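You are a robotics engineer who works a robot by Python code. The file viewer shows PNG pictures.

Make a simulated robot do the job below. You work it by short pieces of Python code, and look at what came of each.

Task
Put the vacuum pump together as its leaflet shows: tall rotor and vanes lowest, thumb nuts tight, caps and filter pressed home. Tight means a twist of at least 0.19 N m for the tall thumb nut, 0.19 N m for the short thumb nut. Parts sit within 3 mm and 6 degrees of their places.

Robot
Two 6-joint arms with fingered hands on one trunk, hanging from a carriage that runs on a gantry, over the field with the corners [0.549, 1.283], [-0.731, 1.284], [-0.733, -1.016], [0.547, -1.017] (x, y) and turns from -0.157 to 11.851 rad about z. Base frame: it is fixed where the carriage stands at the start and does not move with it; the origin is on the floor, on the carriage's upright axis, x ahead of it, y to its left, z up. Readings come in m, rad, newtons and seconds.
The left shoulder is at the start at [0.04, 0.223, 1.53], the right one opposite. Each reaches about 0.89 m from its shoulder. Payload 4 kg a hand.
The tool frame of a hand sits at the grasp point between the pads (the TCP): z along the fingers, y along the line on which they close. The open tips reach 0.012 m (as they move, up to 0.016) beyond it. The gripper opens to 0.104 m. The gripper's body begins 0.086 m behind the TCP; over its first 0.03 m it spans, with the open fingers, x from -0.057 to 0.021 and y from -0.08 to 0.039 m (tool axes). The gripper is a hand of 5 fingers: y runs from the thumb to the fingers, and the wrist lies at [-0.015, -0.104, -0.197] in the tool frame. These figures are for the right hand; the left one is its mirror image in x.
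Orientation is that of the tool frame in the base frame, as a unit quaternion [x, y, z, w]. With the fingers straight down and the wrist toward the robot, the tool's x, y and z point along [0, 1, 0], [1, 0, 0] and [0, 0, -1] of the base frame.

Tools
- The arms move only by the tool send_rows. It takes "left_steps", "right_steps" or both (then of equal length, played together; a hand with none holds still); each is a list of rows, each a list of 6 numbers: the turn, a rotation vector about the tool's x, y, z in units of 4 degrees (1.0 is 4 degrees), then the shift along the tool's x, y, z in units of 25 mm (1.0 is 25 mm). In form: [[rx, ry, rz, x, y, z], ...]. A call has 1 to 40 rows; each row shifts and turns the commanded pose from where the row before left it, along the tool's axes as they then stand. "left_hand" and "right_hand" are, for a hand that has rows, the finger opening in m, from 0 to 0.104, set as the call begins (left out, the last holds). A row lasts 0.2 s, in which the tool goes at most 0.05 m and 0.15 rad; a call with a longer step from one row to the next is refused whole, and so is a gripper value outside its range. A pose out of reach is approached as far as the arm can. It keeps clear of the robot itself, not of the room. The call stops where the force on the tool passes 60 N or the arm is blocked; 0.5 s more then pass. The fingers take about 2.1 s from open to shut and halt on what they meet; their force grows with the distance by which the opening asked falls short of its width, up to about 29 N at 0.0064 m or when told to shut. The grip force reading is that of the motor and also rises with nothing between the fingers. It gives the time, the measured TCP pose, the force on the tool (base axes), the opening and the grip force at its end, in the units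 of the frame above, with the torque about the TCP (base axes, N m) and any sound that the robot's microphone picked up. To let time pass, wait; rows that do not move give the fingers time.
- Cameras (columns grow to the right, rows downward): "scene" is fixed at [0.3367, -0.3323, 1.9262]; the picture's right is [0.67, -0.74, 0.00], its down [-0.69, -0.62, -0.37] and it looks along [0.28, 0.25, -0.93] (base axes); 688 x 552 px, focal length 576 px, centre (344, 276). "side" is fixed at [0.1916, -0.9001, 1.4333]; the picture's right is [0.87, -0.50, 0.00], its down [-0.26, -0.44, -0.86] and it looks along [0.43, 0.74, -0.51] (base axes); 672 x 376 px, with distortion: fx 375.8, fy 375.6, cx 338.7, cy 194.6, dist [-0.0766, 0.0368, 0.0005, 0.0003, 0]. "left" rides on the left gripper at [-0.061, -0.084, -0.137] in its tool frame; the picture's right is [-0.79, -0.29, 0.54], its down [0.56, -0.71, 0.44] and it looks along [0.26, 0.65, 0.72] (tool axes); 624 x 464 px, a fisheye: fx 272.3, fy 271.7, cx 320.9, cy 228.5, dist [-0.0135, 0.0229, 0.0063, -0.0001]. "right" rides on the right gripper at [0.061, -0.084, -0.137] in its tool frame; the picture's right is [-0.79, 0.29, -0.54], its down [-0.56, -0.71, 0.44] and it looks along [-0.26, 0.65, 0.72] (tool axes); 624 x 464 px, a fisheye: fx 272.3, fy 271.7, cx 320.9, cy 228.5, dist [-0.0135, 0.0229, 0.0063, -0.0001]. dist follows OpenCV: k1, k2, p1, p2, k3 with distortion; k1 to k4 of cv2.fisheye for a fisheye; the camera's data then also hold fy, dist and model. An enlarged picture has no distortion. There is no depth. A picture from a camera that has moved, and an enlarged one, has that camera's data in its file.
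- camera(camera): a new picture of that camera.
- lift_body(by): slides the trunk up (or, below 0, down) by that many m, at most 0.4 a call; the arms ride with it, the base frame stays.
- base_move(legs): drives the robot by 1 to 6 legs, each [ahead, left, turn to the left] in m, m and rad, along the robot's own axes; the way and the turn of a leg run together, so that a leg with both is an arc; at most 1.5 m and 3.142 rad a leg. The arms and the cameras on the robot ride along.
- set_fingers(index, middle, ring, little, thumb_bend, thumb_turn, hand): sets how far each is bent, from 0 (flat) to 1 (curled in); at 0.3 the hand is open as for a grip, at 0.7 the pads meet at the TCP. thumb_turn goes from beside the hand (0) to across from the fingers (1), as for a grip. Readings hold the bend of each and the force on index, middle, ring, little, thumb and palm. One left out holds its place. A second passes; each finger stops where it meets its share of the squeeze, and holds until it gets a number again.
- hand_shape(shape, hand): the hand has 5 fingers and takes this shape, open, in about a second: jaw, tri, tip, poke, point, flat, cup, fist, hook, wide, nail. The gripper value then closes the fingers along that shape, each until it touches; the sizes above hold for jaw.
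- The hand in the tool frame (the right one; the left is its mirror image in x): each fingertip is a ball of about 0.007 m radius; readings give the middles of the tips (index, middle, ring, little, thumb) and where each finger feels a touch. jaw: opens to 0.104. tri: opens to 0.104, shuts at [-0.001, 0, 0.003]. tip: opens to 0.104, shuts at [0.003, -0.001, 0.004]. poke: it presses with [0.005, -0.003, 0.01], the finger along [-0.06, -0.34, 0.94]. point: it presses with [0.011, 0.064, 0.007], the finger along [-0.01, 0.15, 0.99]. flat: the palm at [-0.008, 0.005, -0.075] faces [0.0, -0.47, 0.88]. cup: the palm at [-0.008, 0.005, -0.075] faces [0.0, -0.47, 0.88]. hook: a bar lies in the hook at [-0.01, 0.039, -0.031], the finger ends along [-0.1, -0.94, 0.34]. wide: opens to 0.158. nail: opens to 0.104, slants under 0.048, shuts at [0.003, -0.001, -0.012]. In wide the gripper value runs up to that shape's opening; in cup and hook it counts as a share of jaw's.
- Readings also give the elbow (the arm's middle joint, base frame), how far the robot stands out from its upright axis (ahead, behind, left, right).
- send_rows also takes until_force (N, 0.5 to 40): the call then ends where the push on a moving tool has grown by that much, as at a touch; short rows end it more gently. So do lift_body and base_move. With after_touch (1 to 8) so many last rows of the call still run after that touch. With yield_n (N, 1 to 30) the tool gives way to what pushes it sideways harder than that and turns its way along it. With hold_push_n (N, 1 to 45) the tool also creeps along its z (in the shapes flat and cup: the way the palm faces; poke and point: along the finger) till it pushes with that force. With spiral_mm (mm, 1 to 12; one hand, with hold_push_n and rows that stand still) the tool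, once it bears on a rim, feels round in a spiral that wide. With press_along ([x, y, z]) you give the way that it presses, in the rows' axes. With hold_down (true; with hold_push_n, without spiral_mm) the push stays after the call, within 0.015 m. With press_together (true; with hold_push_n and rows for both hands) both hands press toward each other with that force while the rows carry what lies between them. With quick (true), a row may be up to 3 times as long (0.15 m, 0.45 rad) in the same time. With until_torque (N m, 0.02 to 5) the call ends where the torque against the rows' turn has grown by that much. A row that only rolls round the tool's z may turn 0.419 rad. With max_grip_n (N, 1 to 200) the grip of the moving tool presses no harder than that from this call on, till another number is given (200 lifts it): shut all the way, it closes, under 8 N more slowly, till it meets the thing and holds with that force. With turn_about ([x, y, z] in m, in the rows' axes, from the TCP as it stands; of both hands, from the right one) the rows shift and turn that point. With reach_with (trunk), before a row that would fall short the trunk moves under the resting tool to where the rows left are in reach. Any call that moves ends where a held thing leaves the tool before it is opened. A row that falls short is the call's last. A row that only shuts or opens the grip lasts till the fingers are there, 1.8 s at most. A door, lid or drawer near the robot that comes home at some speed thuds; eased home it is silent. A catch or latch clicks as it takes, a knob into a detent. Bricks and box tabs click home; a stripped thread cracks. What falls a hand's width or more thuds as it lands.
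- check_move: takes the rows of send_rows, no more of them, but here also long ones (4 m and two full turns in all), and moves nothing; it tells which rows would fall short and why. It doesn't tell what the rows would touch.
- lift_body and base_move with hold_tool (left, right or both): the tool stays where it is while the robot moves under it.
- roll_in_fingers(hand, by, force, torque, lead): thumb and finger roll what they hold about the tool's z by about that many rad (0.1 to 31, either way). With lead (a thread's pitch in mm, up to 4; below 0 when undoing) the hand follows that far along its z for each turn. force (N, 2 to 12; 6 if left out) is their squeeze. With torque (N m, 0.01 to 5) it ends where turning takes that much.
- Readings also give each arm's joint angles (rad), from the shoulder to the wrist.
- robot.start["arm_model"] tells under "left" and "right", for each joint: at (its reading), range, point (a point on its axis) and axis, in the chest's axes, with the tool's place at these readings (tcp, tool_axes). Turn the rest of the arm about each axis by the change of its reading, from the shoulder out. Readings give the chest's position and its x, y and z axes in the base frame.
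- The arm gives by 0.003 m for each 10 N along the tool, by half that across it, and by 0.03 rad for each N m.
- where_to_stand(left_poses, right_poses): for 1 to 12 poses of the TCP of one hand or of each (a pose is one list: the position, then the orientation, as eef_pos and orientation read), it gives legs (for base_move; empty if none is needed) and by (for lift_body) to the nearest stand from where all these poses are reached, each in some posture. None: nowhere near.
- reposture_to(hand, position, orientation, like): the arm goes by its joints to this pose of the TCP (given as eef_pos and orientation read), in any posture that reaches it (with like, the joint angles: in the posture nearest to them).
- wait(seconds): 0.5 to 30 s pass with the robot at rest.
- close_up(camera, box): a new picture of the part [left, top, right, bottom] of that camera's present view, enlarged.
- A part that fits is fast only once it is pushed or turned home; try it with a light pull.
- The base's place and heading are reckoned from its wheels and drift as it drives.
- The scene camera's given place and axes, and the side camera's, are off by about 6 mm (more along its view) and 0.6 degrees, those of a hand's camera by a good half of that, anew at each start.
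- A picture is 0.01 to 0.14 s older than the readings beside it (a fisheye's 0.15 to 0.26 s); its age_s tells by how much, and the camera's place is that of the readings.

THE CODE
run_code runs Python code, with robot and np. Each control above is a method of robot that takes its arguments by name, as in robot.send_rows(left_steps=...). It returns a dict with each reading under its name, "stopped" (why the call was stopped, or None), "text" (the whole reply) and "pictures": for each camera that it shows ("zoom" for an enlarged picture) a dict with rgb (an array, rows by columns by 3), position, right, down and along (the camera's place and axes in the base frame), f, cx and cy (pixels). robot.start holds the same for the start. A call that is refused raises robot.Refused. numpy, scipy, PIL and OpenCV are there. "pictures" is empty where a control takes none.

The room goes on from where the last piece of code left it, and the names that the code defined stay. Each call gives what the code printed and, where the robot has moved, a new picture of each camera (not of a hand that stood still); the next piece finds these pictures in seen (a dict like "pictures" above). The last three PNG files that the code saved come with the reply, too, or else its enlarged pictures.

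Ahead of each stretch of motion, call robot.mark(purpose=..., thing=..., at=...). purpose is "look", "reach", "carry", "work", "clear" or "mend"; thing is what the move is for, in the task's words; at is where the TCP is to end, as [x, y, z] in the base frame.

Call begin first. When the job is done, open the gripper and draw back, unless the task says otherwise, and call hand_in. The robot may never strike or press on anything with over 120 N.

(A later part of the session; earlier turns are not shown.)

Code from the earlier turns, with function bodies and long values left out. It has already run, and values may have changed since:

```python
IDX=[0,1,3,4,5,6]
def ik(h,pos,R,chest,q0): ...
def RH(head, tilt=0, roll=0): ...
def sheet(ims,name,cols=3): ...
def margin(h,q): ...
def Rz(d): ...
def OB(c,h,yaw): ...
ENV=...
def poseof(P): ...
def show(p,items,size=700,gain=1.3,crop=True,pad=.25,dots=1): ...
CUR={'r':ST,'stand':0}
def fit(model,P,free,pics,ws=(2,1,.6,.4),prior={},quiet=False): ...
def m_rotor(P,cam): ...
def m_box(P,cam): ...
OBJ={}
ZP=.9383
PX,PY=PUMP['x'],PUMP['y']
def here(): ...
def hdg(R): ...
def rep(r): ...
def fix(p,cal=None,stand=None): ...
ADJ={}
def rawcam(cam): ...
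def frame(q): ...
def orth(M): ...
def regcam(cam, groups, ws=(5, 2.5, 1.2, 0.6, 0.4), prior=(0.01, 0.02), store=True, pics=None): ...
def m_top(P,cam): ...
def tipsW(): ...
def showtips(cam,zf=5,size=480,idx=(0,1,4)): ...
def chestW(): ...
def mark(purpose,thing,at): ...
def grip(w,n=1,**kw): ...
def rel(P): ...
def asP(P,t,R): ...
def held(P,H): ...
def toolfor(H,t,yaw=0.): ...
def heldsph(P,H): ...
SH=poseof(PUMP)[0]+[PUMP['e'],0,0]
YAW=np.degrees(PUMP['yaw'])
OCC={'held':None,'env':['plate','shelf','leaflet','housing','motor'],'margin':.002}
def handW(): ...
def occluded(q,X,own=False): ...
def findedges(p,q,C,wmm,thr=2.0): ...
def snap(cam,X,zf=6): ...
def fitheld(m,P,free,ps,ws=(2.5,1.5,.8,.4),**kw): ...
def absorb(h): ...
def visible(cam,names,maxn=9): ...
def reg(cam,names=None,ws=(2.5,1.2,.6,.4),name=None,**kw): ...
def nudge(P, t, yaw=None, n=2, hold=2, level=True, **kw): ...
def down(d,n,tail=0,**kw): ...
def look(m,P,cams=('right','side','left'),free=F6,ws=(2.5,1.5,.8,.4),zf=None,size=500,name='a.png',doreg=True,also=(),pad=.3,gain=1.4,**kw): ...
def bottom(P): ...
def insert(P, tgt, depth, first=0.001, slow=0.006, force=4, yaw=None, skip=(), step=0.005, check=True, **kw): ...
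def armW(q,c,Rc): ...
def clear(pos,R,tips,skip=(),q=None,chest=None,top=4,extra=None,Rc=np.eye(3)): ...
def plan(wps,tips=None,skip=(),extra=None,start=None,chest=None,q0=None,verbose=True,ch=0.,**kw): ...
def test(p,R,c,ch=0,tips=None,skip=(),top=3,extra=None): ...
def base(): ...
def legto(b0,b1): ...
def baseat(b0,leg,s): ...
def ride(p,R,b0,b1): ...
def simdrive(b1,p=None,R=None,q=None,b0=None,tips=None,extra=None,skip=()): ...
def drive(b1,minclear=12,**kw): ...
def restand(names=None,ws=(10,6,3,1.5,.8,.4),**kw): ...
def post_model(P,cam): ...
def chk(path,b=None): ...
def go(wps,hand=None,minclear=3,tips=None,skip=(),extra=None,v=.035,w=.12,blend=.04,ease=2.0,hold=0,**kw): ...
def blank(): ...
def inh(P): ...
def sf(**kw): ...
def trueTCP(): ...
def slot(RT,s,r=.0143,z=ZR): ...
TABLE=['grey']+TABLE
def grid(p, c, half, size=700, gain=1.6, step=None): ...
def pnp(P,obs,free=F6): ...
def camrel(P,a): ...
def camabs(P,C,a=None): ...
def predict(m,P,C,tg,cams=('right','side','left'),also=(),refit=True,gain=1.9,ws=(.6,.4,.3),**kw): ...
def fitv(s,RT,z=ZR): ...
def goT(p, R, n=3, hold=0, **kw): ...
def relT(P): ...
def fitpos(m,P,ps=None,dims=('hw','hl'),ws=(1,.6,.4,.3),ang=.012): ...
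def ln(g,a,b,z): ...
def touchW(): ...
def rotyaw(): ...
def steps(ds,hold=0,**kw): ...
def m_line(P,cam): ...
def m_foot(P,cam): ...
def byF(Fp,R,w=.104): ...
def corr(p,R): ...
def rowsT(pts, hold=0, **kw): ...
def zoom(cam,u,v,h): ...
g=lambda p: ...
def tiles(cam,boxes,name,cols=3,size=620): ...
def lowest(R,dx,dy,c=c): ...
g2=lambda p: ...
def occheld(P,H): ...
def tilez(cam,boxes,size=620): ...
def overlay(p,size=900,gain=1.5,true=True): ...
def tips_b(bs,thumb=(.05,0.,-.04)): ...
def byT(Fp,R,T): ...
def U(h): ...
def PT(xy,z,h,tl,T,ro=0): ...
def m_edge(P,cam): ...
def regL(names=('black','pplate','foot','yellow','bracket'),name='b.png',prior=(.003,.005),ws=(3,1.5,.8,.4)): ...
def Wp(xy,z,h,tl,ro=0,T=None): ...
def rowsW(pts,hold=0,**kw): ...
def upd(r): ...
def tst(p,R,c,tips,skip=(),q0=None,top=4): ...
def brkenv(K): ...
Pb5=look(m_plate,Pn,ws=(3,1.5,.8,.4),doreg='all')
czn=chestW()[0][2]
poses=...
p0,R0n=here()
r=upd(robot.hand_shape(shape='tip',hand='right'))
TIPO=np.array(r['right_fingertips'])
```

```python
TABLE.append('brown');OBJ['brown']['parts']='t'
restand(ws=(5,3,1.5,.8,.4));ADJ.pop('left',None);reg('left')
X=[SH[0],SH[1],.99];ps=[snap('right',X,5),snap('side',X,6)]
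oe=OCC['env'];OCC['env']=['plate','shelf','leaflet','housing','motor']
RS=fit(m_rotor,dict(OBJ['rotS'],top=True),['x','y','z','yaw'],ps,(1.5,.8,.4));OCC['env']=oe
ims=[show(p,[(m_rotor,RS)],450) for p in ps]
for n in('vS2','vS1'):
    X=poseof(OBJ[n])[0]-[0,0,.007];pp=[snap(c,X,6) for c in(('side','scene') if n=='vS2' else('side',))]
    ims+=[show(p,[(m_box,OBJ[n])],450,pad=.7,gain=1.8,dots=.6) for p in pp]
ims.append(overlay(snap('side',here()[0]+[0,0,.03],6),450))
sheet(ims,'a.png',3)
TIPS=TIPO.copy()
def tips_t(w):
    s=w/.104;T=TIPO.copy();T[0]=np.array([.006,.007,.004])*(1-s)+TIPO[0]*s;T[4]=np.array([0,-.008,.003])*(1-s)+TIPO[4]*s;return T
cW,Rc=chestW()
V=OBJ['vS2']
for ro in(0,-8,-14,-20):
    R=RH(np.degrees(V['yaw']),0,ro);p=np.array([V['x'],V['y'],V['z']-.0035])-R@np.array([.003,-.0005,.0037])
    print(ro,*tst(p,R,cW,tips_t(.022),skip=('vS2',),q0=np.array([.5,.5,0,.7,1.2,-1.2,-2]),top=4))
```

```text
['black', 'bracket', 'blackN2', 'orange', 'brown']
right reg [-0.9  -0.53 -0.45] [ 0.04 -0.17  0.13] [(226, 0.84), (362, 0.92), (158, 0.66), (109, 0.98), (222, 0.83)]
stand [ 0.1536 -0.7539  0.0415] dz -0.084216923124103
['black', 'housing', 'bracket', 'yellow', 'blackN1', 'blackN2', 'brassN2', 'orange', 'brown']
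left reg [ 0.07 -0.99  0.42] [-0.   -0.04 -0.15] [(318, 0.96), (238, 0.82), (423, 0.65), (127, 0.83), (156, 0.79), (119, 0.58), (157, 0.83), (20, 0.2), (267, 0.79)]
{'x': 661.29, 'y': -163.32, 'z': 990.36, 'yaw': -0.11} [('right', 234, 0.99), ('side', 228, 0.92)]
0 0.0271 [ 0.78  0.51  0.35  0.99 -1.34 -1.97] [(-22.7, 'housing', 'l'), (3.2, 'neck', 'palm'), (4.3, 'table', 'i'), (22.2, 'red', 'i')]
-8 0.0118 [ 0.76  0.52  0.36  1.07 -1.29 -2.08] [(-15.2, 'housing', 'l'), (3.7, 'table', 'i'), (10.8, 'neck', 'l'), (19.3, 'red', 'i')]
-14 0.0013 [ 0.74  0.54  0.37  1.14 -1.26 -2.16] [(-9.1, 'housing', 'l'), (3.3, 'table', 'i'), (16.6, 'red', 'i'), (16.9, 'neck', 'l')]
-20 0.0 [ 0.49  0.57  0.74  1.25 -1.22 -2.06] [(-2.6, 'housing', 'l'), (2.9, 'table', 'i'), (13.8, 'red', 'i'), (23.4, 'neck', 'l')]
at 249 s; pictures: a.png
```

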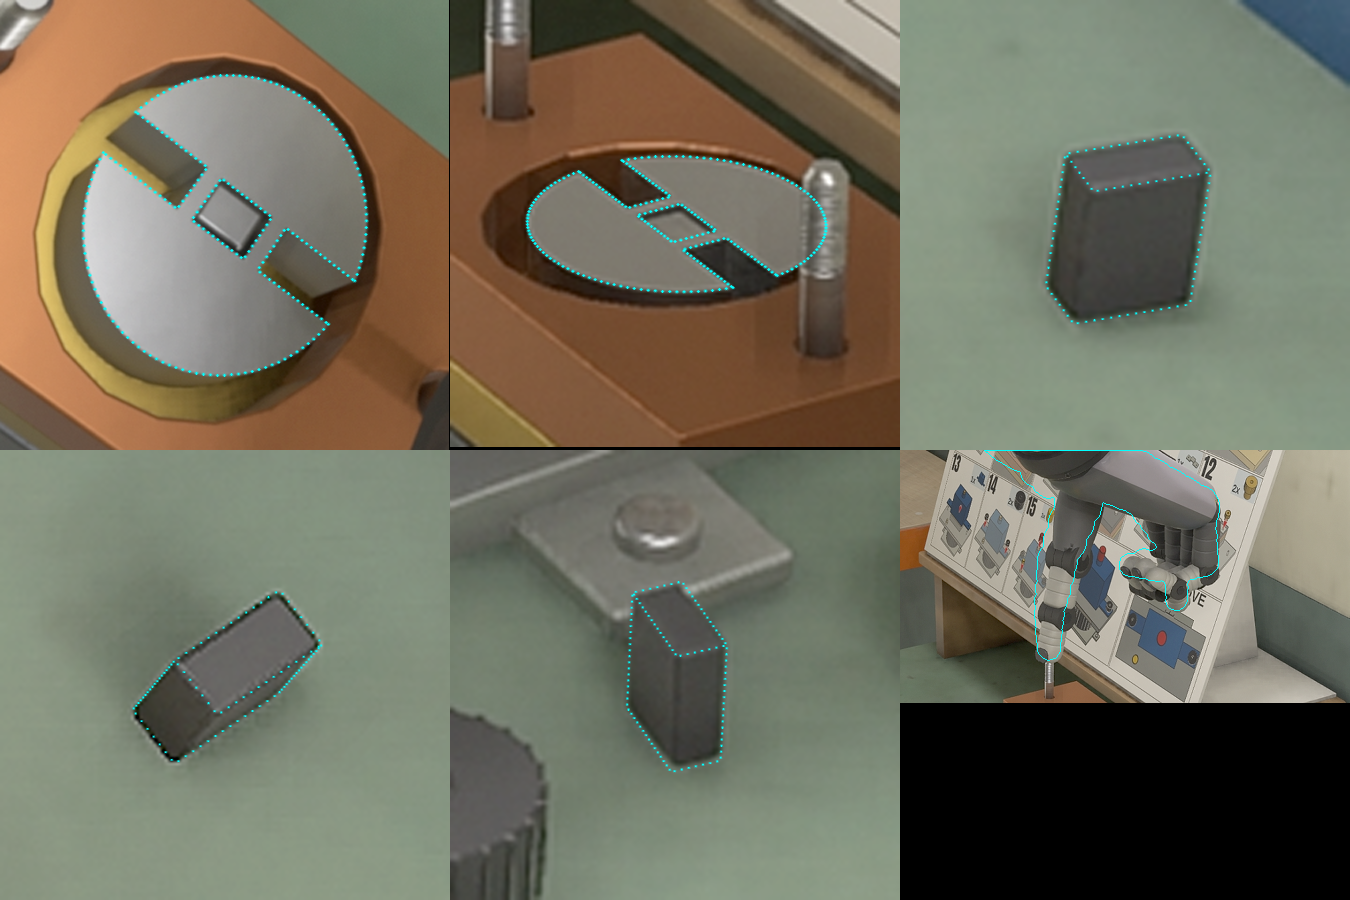

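```python
OBJ['rotS']=dict(RS,rx=0,ry=0)
PIN=np.array([.003,-.0005,.0037])
for ro in(-26,-30,-34):
    R=RH(np.degrees(V['yaw']),0,ro);p=np.array([V['x'],V['y'],V['z']-.003])-R@PIN
    print(ro,*tst(p,R,cW,tips_t(.022),skip=('vS2',),q0=np.array([.5,.5,0,.7,1.2,-1.2,-2]),top=4))
    for s in(-1,1):
      for by in(.146,.19):
        R=RH(0,0,ro);p=np.array([RS['x'],RS['y']+s*.0138,.999])-R@PIN;pH_=p+[0,0,.04]
        print('    slot',s,by,*tst(p,R,cW+[0,by-.146,0],tips_t(.006),q0=np.array(CUR['r']['right_joint angles']),top=3),chk([(pH_,R),(p,R)],(.257,by,0))[:40])
```

```text
-26 0.0 [ 0.37  0.59  0.9   1.34 -1.13 -2.07] [(3.0, 'table', 'i'), (4.1, 'housing', 'l'), (10.8, 'red', 'i'), (30.3, 'neck', 'l')]
    slot -1 0.146 0.0 [-0.16 -0.15  2.12 -0.48 -1.25 -0.25] [(0.3, 'stack', 'i'), (14.8, 'studR', 't'), (35.0, 'studL', 'i')] every row is in reach
    slot -1 0.19 0.0 [-0.17  0.07  2.12 -0.33 -1.29 -0.14] [(0.3, 'stack', 'i'), (14.8, 'studR', 't'), (35.0, 'studL', 'i')] every row is in reach
    slot 1 0.146 0.0 [-0.15 -0.28  2.1  -0.57 -1.21 -0.3 ] [(0.3, 'stack', 'i'), (15.0, 'studL', 't'), (41.7, 'studR', 't')] right hand would fall short: row 1, 2 (r
    slot 1 0.19 0.0 [-0.16 -0.07  2.12 -0.42 -1.27 -0.21] [(0.3, 'stack', 'i'), (15.0, 'studL', 't'), (41.7, 'studR', 't')] every row is in reach
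-30 0.0 [ 0.31  0.61  0.97  1.39 -1.06 -2.11] [(2.8, 'table', 'i'), (8.6, 'red', 'i'), (8.7, 'housing', 'l'), (35.0, 'neck', 'l')]
    slot -1 0.146 0.0 [-0.16 -0.2   2.09 -0.58 -1.2  -0.27] [(0.1, 'stack', 'i'), (15.0, 'studR', 't'), (32.4, 'studL', 'i')] every row is in reach
    slot -1 0.19 0.0 [-0.17  0.01  2.1  -0.43 -1.24 -0.18] [(0.1, 'stack', 'i'), (15.0, 'studR', 't'), (32.4, 'studL', 'i')] every row is in reach
    slot 1 0.146 0.0 [-0.16 -0.32  2.07 -0.67 -1.15 -0.32] [(0.1, 'stack', 'i'), (13.8, 'studL', 't'), (41.9, 'studR', 't')] right hand would fall short: row 1, 2 (r
    slot 1 0.19 0.0 [-0.16 -0.12  2.09 -0.52 -1.22 -0.24] [(0.1, 'stack', 'i'), (13.8, 'studL', 't'), (41.9, 'studR', 't')] every row is in reach
-34 0.0 [ 0.25  0.62  1.02  1.44 -1.   -2.16] [(2.5, 'table', 'i'), (6.4, 'red', 'i'), (13.4, 'housing', 'l'), (36.0, 'plate', 'palm')]
    slot -1 0.146 0.0 [-0.17 -0.24  2.05 -0.67 -1.13 -0.29] [(-0.0, 'stack', 'i'), (15.1, 'studR', 't'), (29.6, 'studL', 'i')] right hand would fall short: row 1, 2 (r
    slot -1 0.19 0.0 [-0.17 -0.04  2.07 -0.53 -1.2  -0.21] [(-0.0, 'stack', 'i'), (15.1, 'studR', 't'), (29.6, 'studL', 'i')] every row is in reach
    slot 1 0.146 0.0 [-0.17 -0.36  2.04 -0.76 -1.08 -0.32] [(-0.0, 'stack', 'i'), (12.6, 'studL', 't'), (42.0, 'studR', 't')] right hand would fall short: row 1, 2 (r
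    slot 1 0.19 0.0 [-0.17 -0.16  2.06 -0.62 -1.16 -0.26] [(-0.0, 'stack', 'i'), (12.6, 'studL', 't'), (42.0, 'studR', 't')] every row is in reach
at 249 s; pictures: scene, side
```

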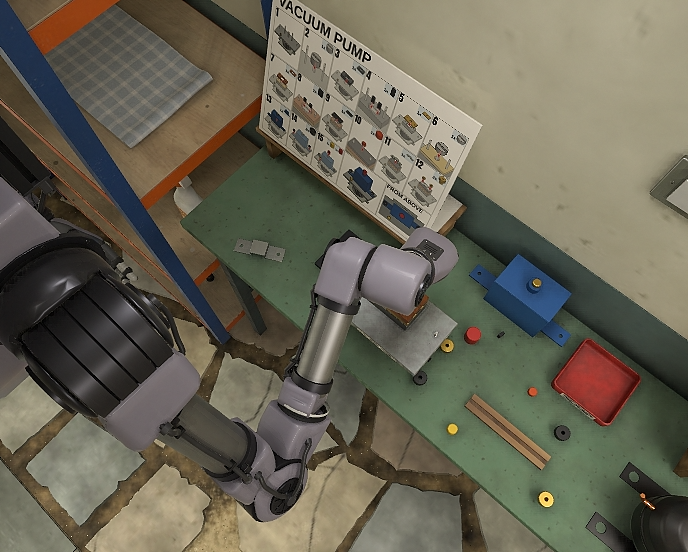

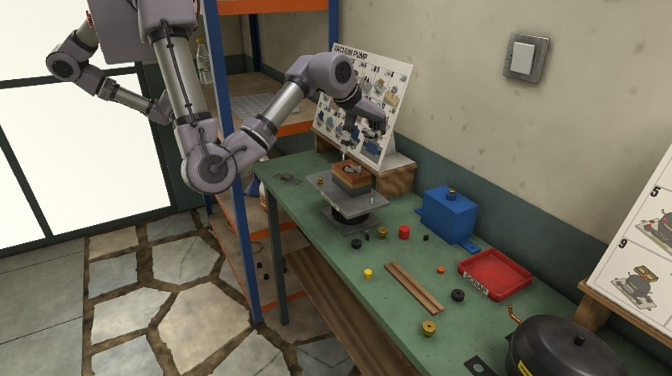

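```python
Rg=RH(np.degrees(V['yaw']),0,-28);pg=np.array([V['x'],V['y'],V['z']-.003])-Rg@PIN
wps=[(np.array([.70,-.30,1.03]),RH(40,0,-15)),(pg+[-.012,0,.075],Rg),(pg+[-.002,0,.02],Rg)]
r=go(wps,hand=.02,tips=tips_t(.03),v=.035,w=.14,hold=2)
print(r['right_fingertips'],r['right_bend'])
TABLE.remove('brown');reg('right',name='b.png');TABLE.append('brown')
X=poseof(V)[0]-[0,0,.005];ps=[snap('right',X,6),snap('side',X,6),snap('scene',X,6)]
V2=fit(m_box,V,['x','y','yaw'],ps,(1.5,.8,.4))
sheet([show(p,[(m_box,V2)],500,pad=1.5,gain=1.7,dots=.6) for p in ps],'a.png')
pt,Rt=trueTCP();T=np.array(r['right_fingertips'])@Rt.T+pt;print(T[[0,4]],(T[0]+T[4])/2-poseof(V2)[0],hdg(Rt))
```

```text
13 rows ikerr 0.0000 margins [0.9  0.87 0.23 1.47 0.54 1.01] |j6|>0.87 qend [ 0.28  0.63  1.06  1.37 -1.1  -2.  ] 
   [(8.6, 'housing', 'l', 0.98), (16.7, 'vS2', 'i', 0.98), (18.9, 'red', 'i', 0.98), (22.8, 'table', 'i', 0.98), (26.1, 'studR', 't', 0.07), (34.6, 'neck', 'l', 0.98)]
t 252.8 stop:None W [ 0.774  -0.3478  0.8727] [ 74.65   0.05 -28.04] F [-0.5, 0.0, 0.2] M [0.03, -0.02, 0.0] w 0.0172 ff [0.0, 0.0, 0.0, 0.0, 0.0, 0.0]
  > right joints allow a turn about the tool's z of: [1.047, -1.396]
  miss mm [ 1.84  0.88 -1.85] deg [ 0.04 -0.05  0.21]
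[[0.0067, 0.0153, 0.0044], [-0.0096, -0.0037, -0.0476], [-0.0261, -0.0074, -0.055], [-0.0416, -0.0107, -0.0625], [-0.0002, -0.0191, 0.0035]] [0.63, 0.93, 0.95, 0.96, 0.63, 1.0]
['housing', 'red', 'blackN1', 'brassN1', 'orange']
right reg [-0.88 -0.9   0.2 ] [-0.15  0.04 -0.05] [(312, 0.96), (171, 0.83), (143, 0.53), (153, 0.86), (108, 0.97)]
{'x': 773.05, 'y': -348.9, 'yaw': 75.45} [('right', 84, 0.95), ('side', 80, 0.86), ('scene', 0, 0)]
[[ 0.7738 -0.3328  0.8642]
 [ 0.7701 -0.3675  0.8683]] [-0.0011 -0.0013  0.0134] [ 74.5994  -0.1057 -28.0375]
at 253 s; pictures: scene, right, side, b.png, a.png
```

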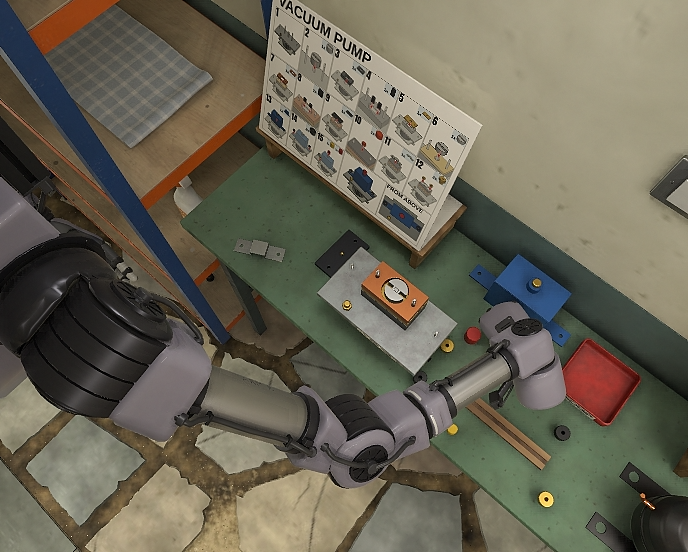

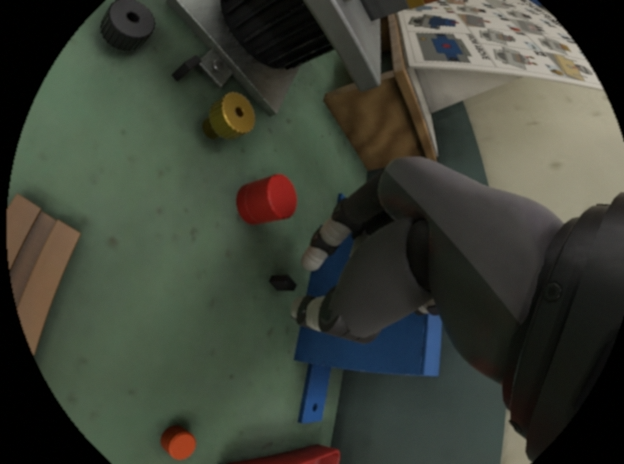

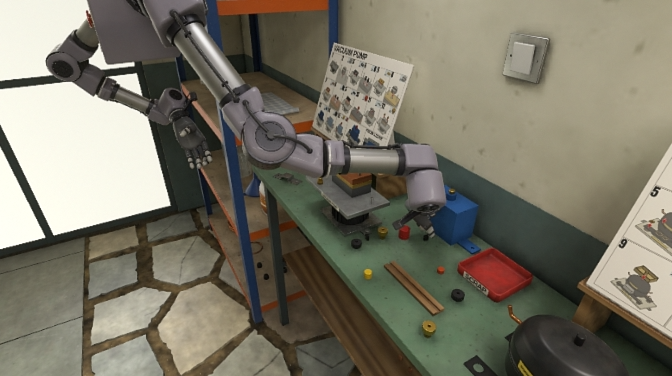

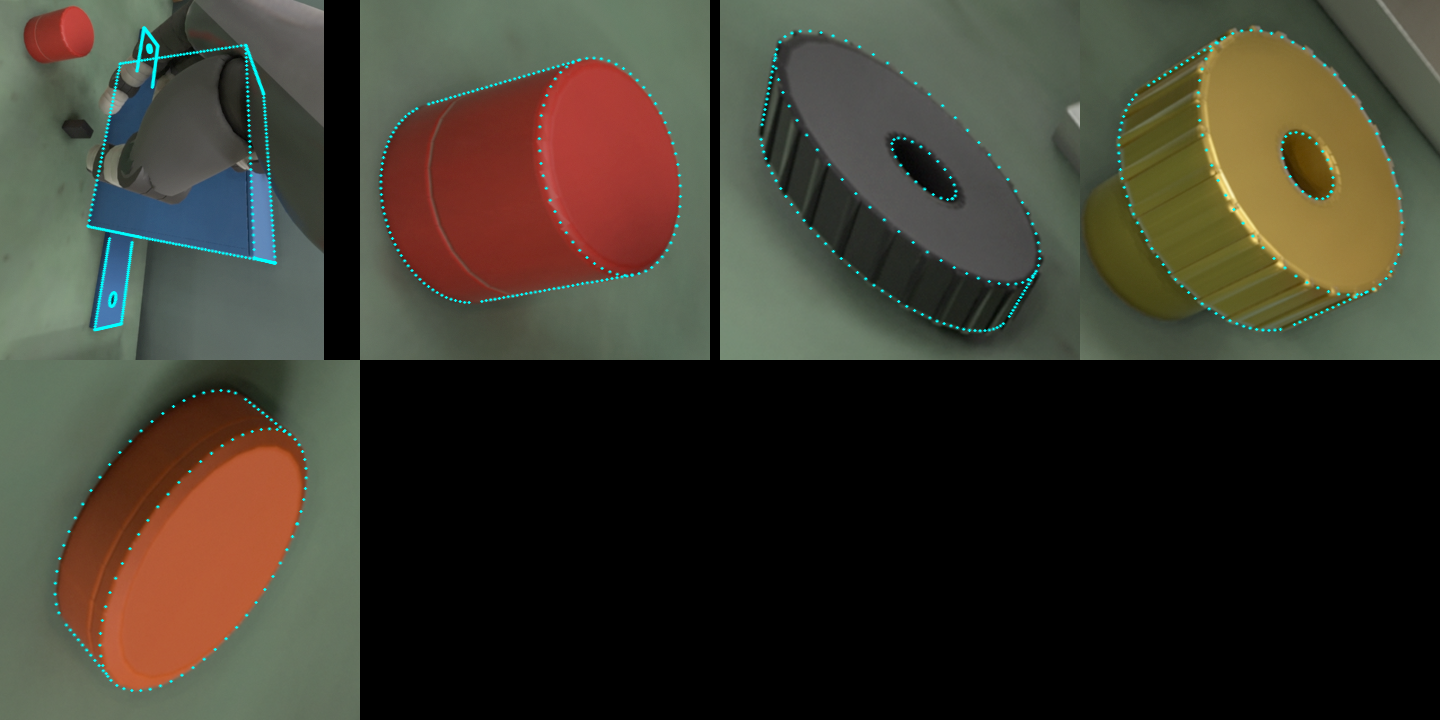

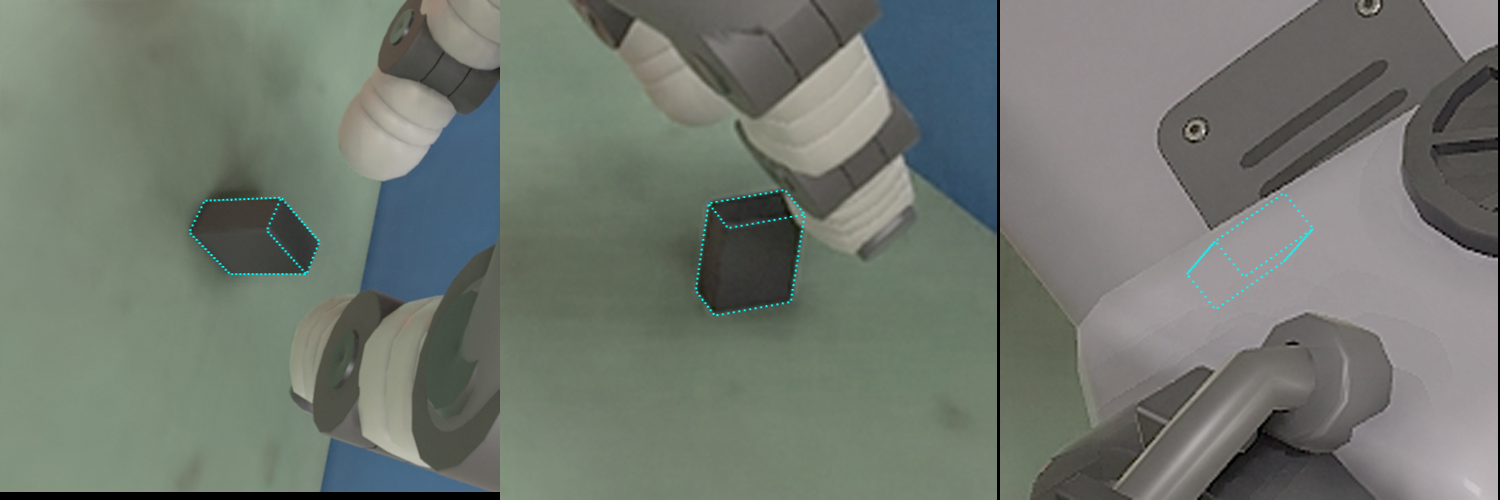

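```python
r=sf(index=.625,thumb_bend=.63,thumb_turn=.935)
T=np.array(r['right_fingertips']);print(T[0]-T[4],(T[0]+T[4])/2)
sheet([showtips('right',5,500,(0,4)),showtips('side',6,700,(0,4))],'a.png',2)
```

```text
t 253.7 stop:None W [ 0.774  -0.3478  0.8727] [ 74.65   0.05 -28.04] F [-0.9, -1.4, -1.0] M [-0.01, 0.0, 0.02] w 0.0204 ff [0.0, 0.0, 0.1, 0.0, 0.0, 0.0]
  tips [[0.0069, 0.0165, 0.004], [-0.0096, -0.0037, -0.0476], [-0.0261, -0.0074, -0.055], [-0.0416, -0.0107, -0.0625], [0.0083, -0.0173, 0.0029]] [0.62, 0.93, 0.95, 0.96, 0.63, 0.95] None
[-0.0014  0.0338  0.0011] [ 0.0076 -0.0004  0.0034]
at 254 s; pictures: scene, right, side, a.png
```

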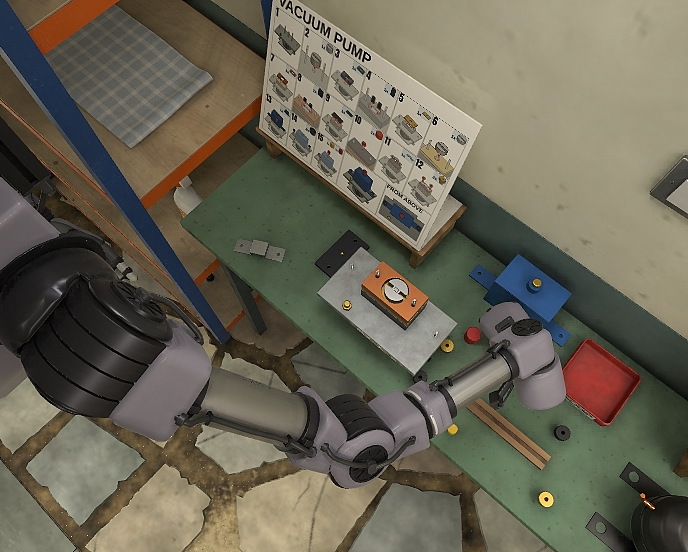

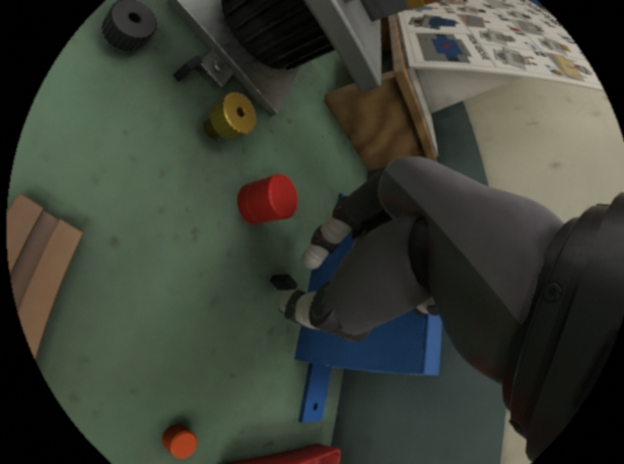

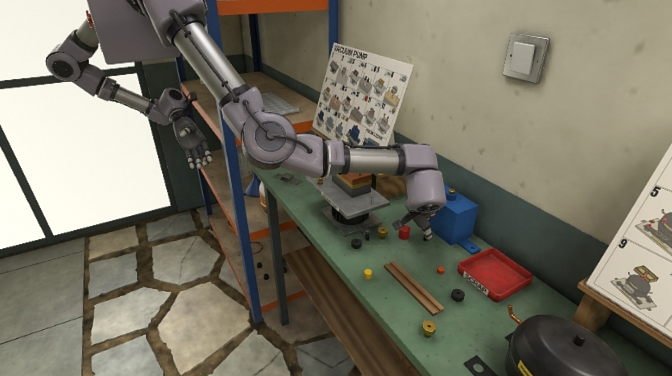

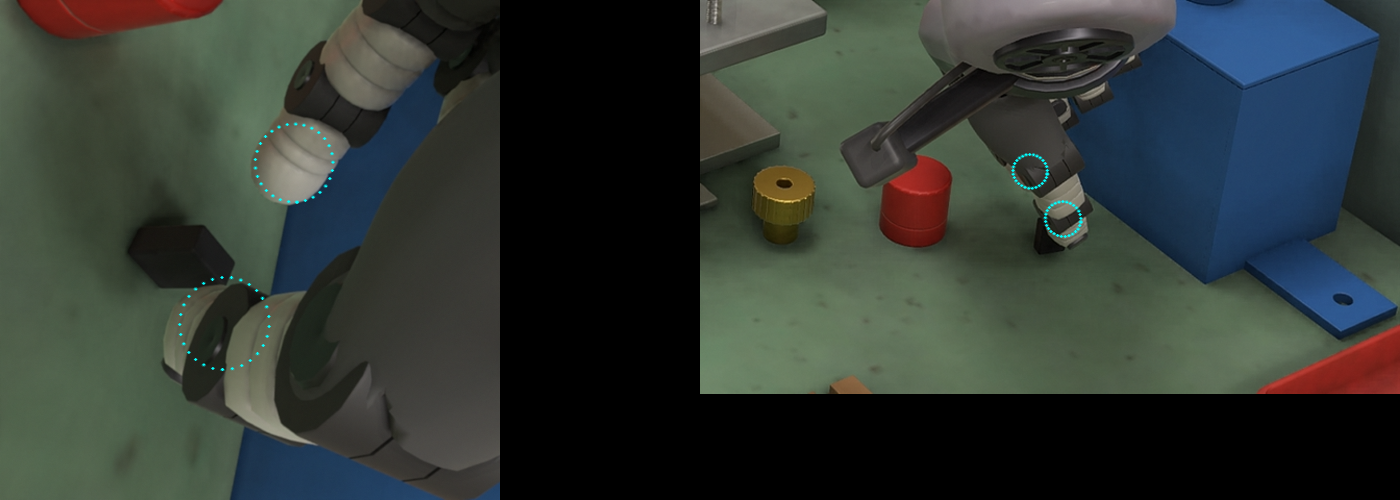

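```python
PIN=np.array([.0069,.0002,.0036])
Rg=RH(np.degrees(V2['yaw']),2,-28);pg=np.array([V2['x'],V2['y'],V2['z']-.003])-Rg@PIN
print(clear(pg,Rg,T,skip=('vS2',)))
r=goT(pg,Rg,n=3,hold=2,until_force=2)
TABLE.remove('brown');reg('right');TABLE.append('brown')
pt,Rt=trueTCP();T=np.array(r['right_fingertips'])@Rt.T+pt;d=(T[0]+T[4])/2-poseof(V2)[0];print(T[[0,4]],np.round(Rz(np.degrees(V2['yaw'])).T@d*1000,2))
def showT(cam,zf,size,items=(),idx=(0,4),gain=1.6):
    pt,Rt=trueTCP();T=(np.array(CUR['r']['right_fingertips'])@Rt.T+pt)[list(idx)];p=snap(cam,T.mean(0),zf);q=fix(p)
    def m_t(P,cm):
        out=[]
        for t in T:
            d=t-q['position'];d/=np.linalg.norm(d);e1=np.cross(d,[0,0,1]);e1/=np.linalg.norm(e1);e2=np.cross(d,e1);a=np.linspace(0,6.283,30)[:,None];out.append(t+.007*(np.cos(a)*e1+np.sin(a)*e2))
        return out
    return show(p,list(items)+[(m_t,dict(x=0,y=0,z=0,yaw=0))],size,pad=.35,gain=gain,dots=.6)
sheet([showT('right',6,600,[(m_box,V2)]),showT('side',6,600,[(m_box,V2)]),showT('left',16,600,[(m_box,V2)])],'a.png')
```

```text
[(4.2, 'table', 't'), (5.1, 'housing', 'l'), (13.3, 'red', 'i'), (31.1, 'neck', 'l')]
t 254.9 stop:None W [ 0.7747 -0.3506  0.8593] [ 75.5    1.99 -28.1 ] F [-0.9, -0.2, -0.8] M [-0.03, -0.01, 0.01] w 0.0204 ff [0.0, 0.0, 0.0, 0.0, 0.0, 0.1]
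  > right joints allow a turn about the tool's z of: [1.047, -1.222]
['housing', 'red', 'blackN1', 'brassN1', 'orange']
right reg [-2.07 -0.8  -0.17] [-0.09  0.01 -0.  ] [(257, 0.8), (170, 0.86), (106, 0.78), (153, 0.82), (102, 0.97)]
[[ 0.7749 -0.3335  0.8514]
 [ 0.7647 -0.3657  0.8506]] [-1.5   2.96 -1.85]
at 255 s; pictures: scene, right, side, a.png
```

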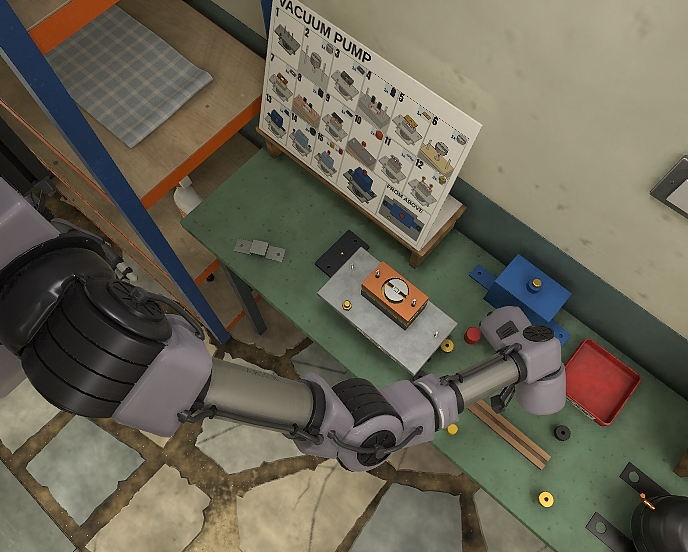

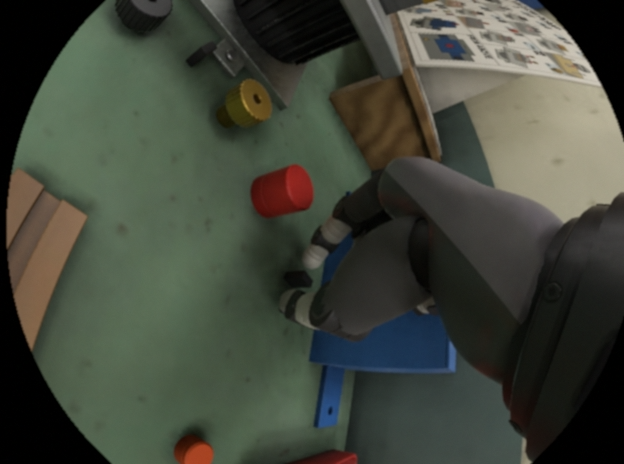

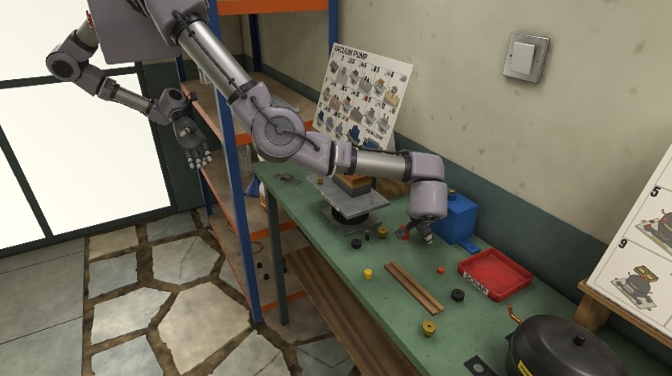

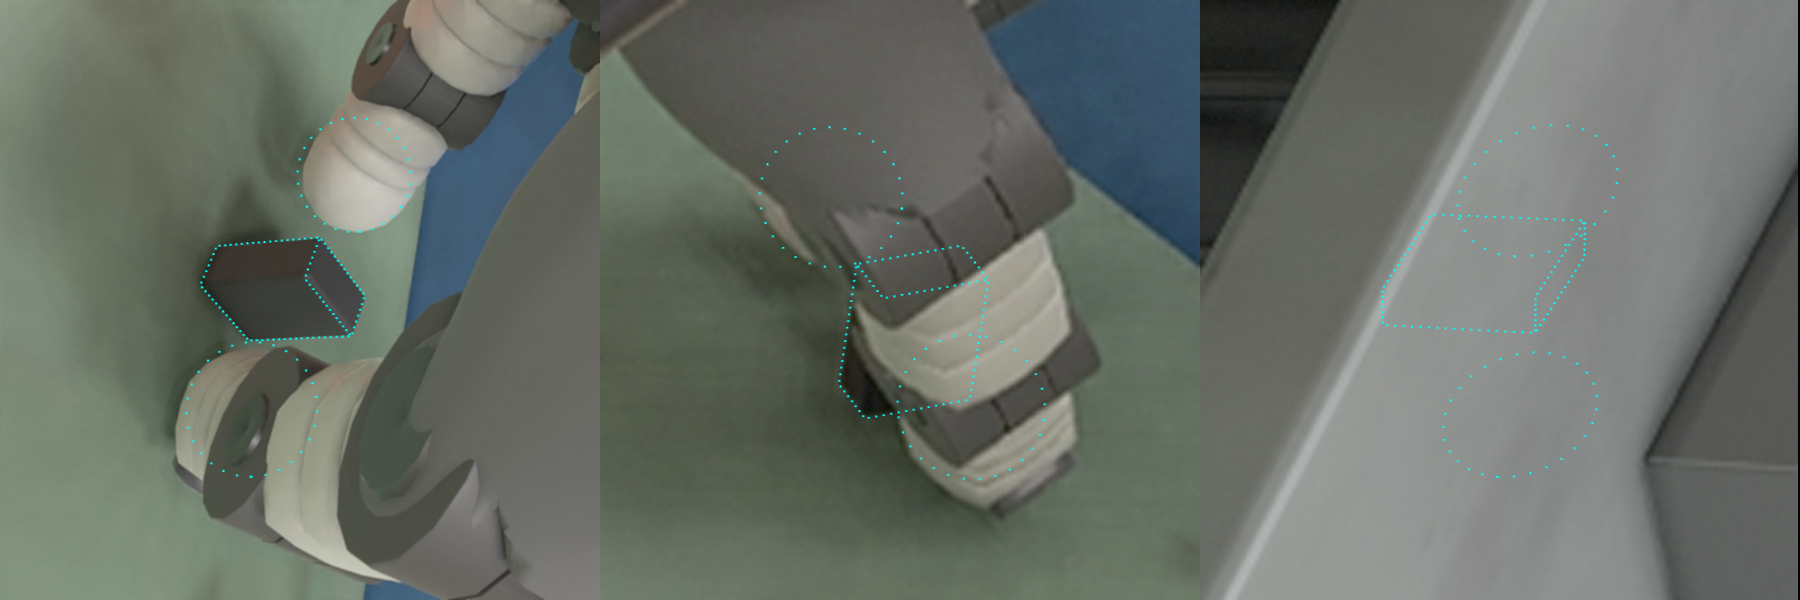

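```python
dW=Rz(np.degrees(V2['yaw']))@np.array([1.4,-2.5,-1.1])
r=steps([dW*.6,dW],hold=2)
TABLE.remove('brown');reg('right');TABLE.append('brown')
pt,Rt=trueTCP();T=np.array(r['right_fingertips'])@Rt.T+pt;d=(T[0]+T[4])/2-poseof(V2)[0];print(np.round(Rz(np.degrees(V2['yaw'])).T@d*1000,2))
sheet([showT('right',6,600,[(m_box,V2)]),showT('side',6,600,[(m_box,V2)])],'a.png')
```

```text
t 255.8 stop:None W [ 0.7788 -0.3506  0.8582] [ 75.49   1.98 -27.99] F [0.2, 1.0, 0.9] M [0.0, -0.01, 0.02] w 0.0204 ff [0.1, 0.1, 0.1, 0.0, 0.0, 0.1]
  > right joints allow a turn about the tool's z of: [1.222, -1.222]
  tip [ 0.7789 -0.3333  0.852 ] None
['housing', 'red', 'brassN1', 'orange']
right reg [-2.01 -0.32 -0.74] [-0.06  0.13 -0.08] [(247, 0.76), (170, 0.83), (153, 0.81), (95, 0.98)]
[-0.34  0.82 -4.09]
at 256 s; pictures: scene, right, side, a.png
```

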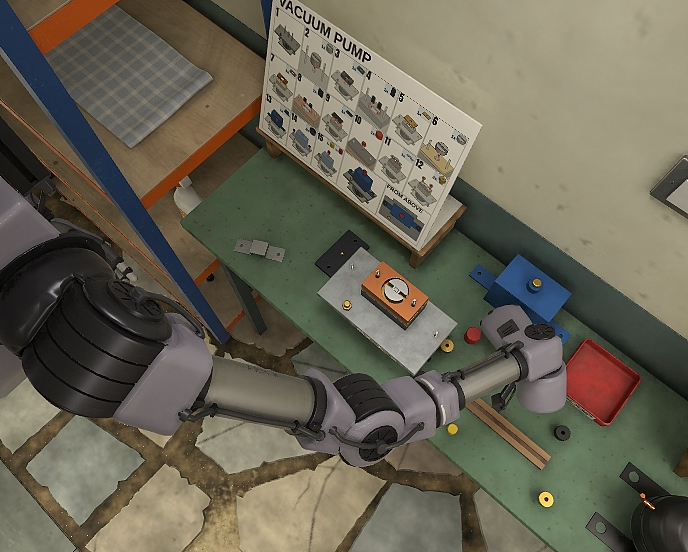

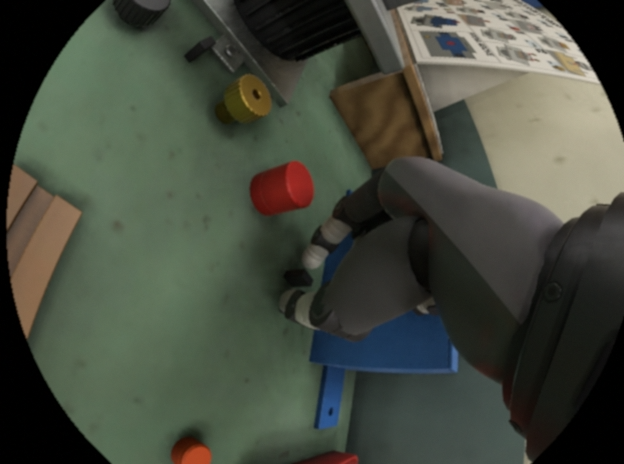

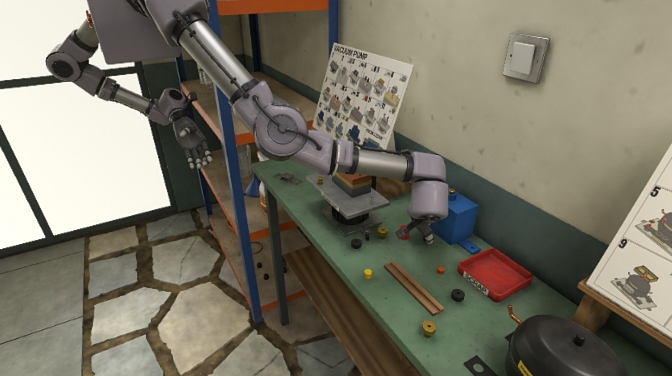

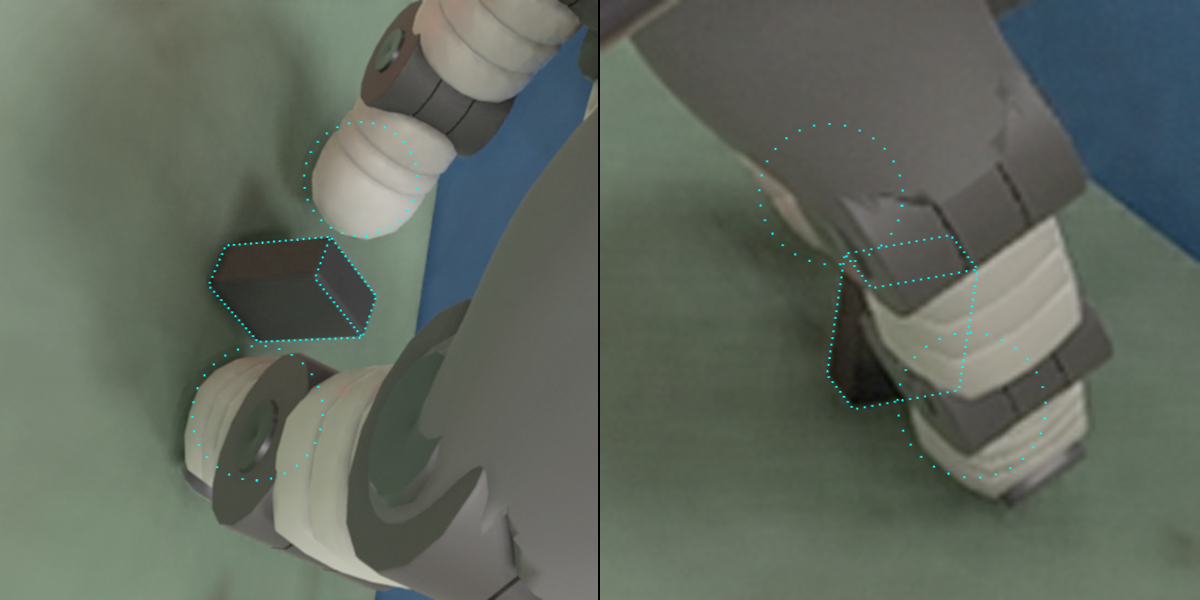

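```python
r=sf(index=.685,thumb_bend=.69,thumb_turn=.95);print(r['right_finger forces'])
sheet([showT('right',6,600,[(m_box,V2)]),showT('side',6,600,[(m_box,V2)])],'a.png')
```

```text
t 256.7 stop:None W [ 0.7787 -0.3505  0.8583] [ 75.49   1.98 -27.99] F [-0.6, -0.4, 0.1] M [-0.03, 0.0, 0.01] w 0.0058 ff [0.1, 0.0, 0.0, 0.1, 0.1, 0.0]
  tips [[0.0058, 0.0101, 0.0034], [-0.0096, -0.0037, -0.0476], [-0.0261, -0.0074, -0.055], [-0.0416, -0.0107, -0.0625], [0.0061, -0.0107, 0.0028]] [0.67, 0.93, 0.95, 0.96, 0.68, 0.98] None
[0.1, 0.0, 0.0, 0.1, 0.1, 0.0]
Traceback (most recent call last):
  File "code184", line 3, in <module>
    sheet([showT('right',6,600,[(m_box,V2)]),showT('side',6,600,[(m_box,V2)])],'a.png')
           ~~~~~^^^^^^^^^^^^^^^^^^^^^^^^^^^^
  File "code182", line 9, in showT
    pt,Rt=trueTCP();T=(np.array(CUR['r']['right_fingertips'])@Rt.T+pt)[list(idx)];p=snap(cam,T.mean(0),zf);q=fix(p)
          ~~~~~~~^^
  File "code56", line 11, in trueTCP
    a=ADJ['right'];raw=rawcam('right');raw.pop('adj');q0=fix0(raw);D=a['pose'][1]@orth(frame(q0)).T;p,R=here();return a['pose'][0]+D@(p-q0['position']),D@R
                                       ~~~~~~~^^^^^^^
KeyError: 'adj'
at 257 s; pictures: scene, right, side
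```

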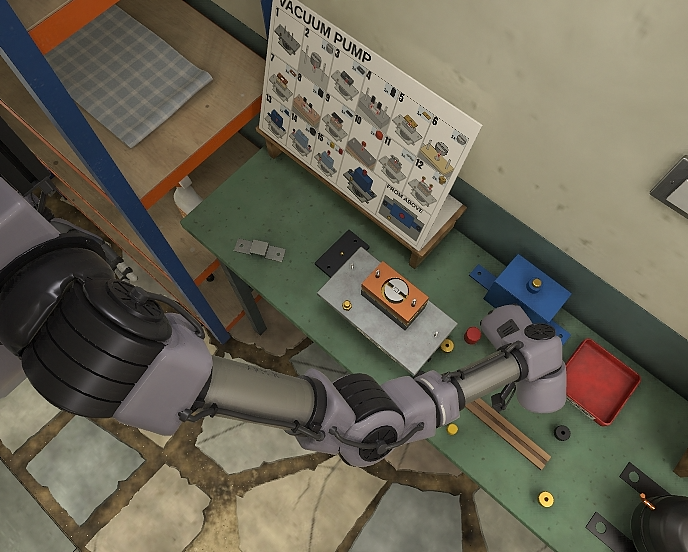

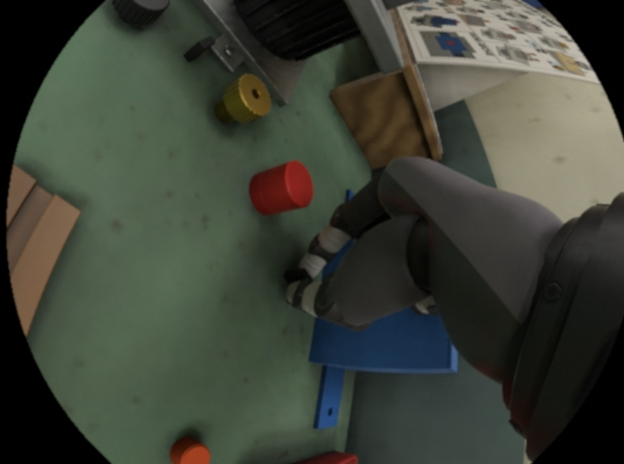

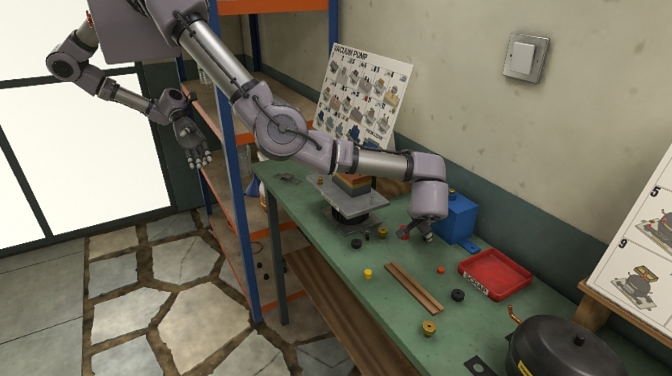

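```python
r=sf(index=.697,thumb_bend=.702,thumb_turn=.95);print(r['right_finger forces'])
def regR(**kw):
    names=['pump']+[n for n in TABLE if n!='brown' or kw.get('brown')];return reg('right',names)
regR()
sheet([showT('right',6,600,[(m_box,V2)]),showT('side',6,600,[(m_box,V2)])],'a.png')
```

```text
t 257.9 stop:None W [ 0.7787 -0.3506  0.8582] [ 75.49   1.98 -27.99] F [0.2, 0.5, 0.6] M [0.0, 0.01, -0.04] w 0.0026 ff [2.7, 0.1, 0.1, 0.0, 2.8, 0.0]
  tips [[0.0066, 0.0077, 0.0043], [-0.0096, -0.0037, -0.0476], [-0.0261, -0.0074, -0.055], [-0.0416, -0.0107, -0.0625], [0.006, -0.009, 0.0034]] [0.69, 0.93, 0.95, 0.96, 0.69, 0.98] [[0.0059, 0.0033, 0.0036], None, None, None, [0.0057, -0.0028, 0.004]]
[2.7, 0.1, 0.1, 0.0, 2.8, 0.0]
['housing', 'red', 'brassN1', 'orange']
right reg [-1.59 -0.78 -0.62] [0.03 0.08 0.01] [(299, 0.82), (168, 0.92), (152, 0.81), (96, 0.98)]
at 258 s; pictures: scene, side, a.png
```

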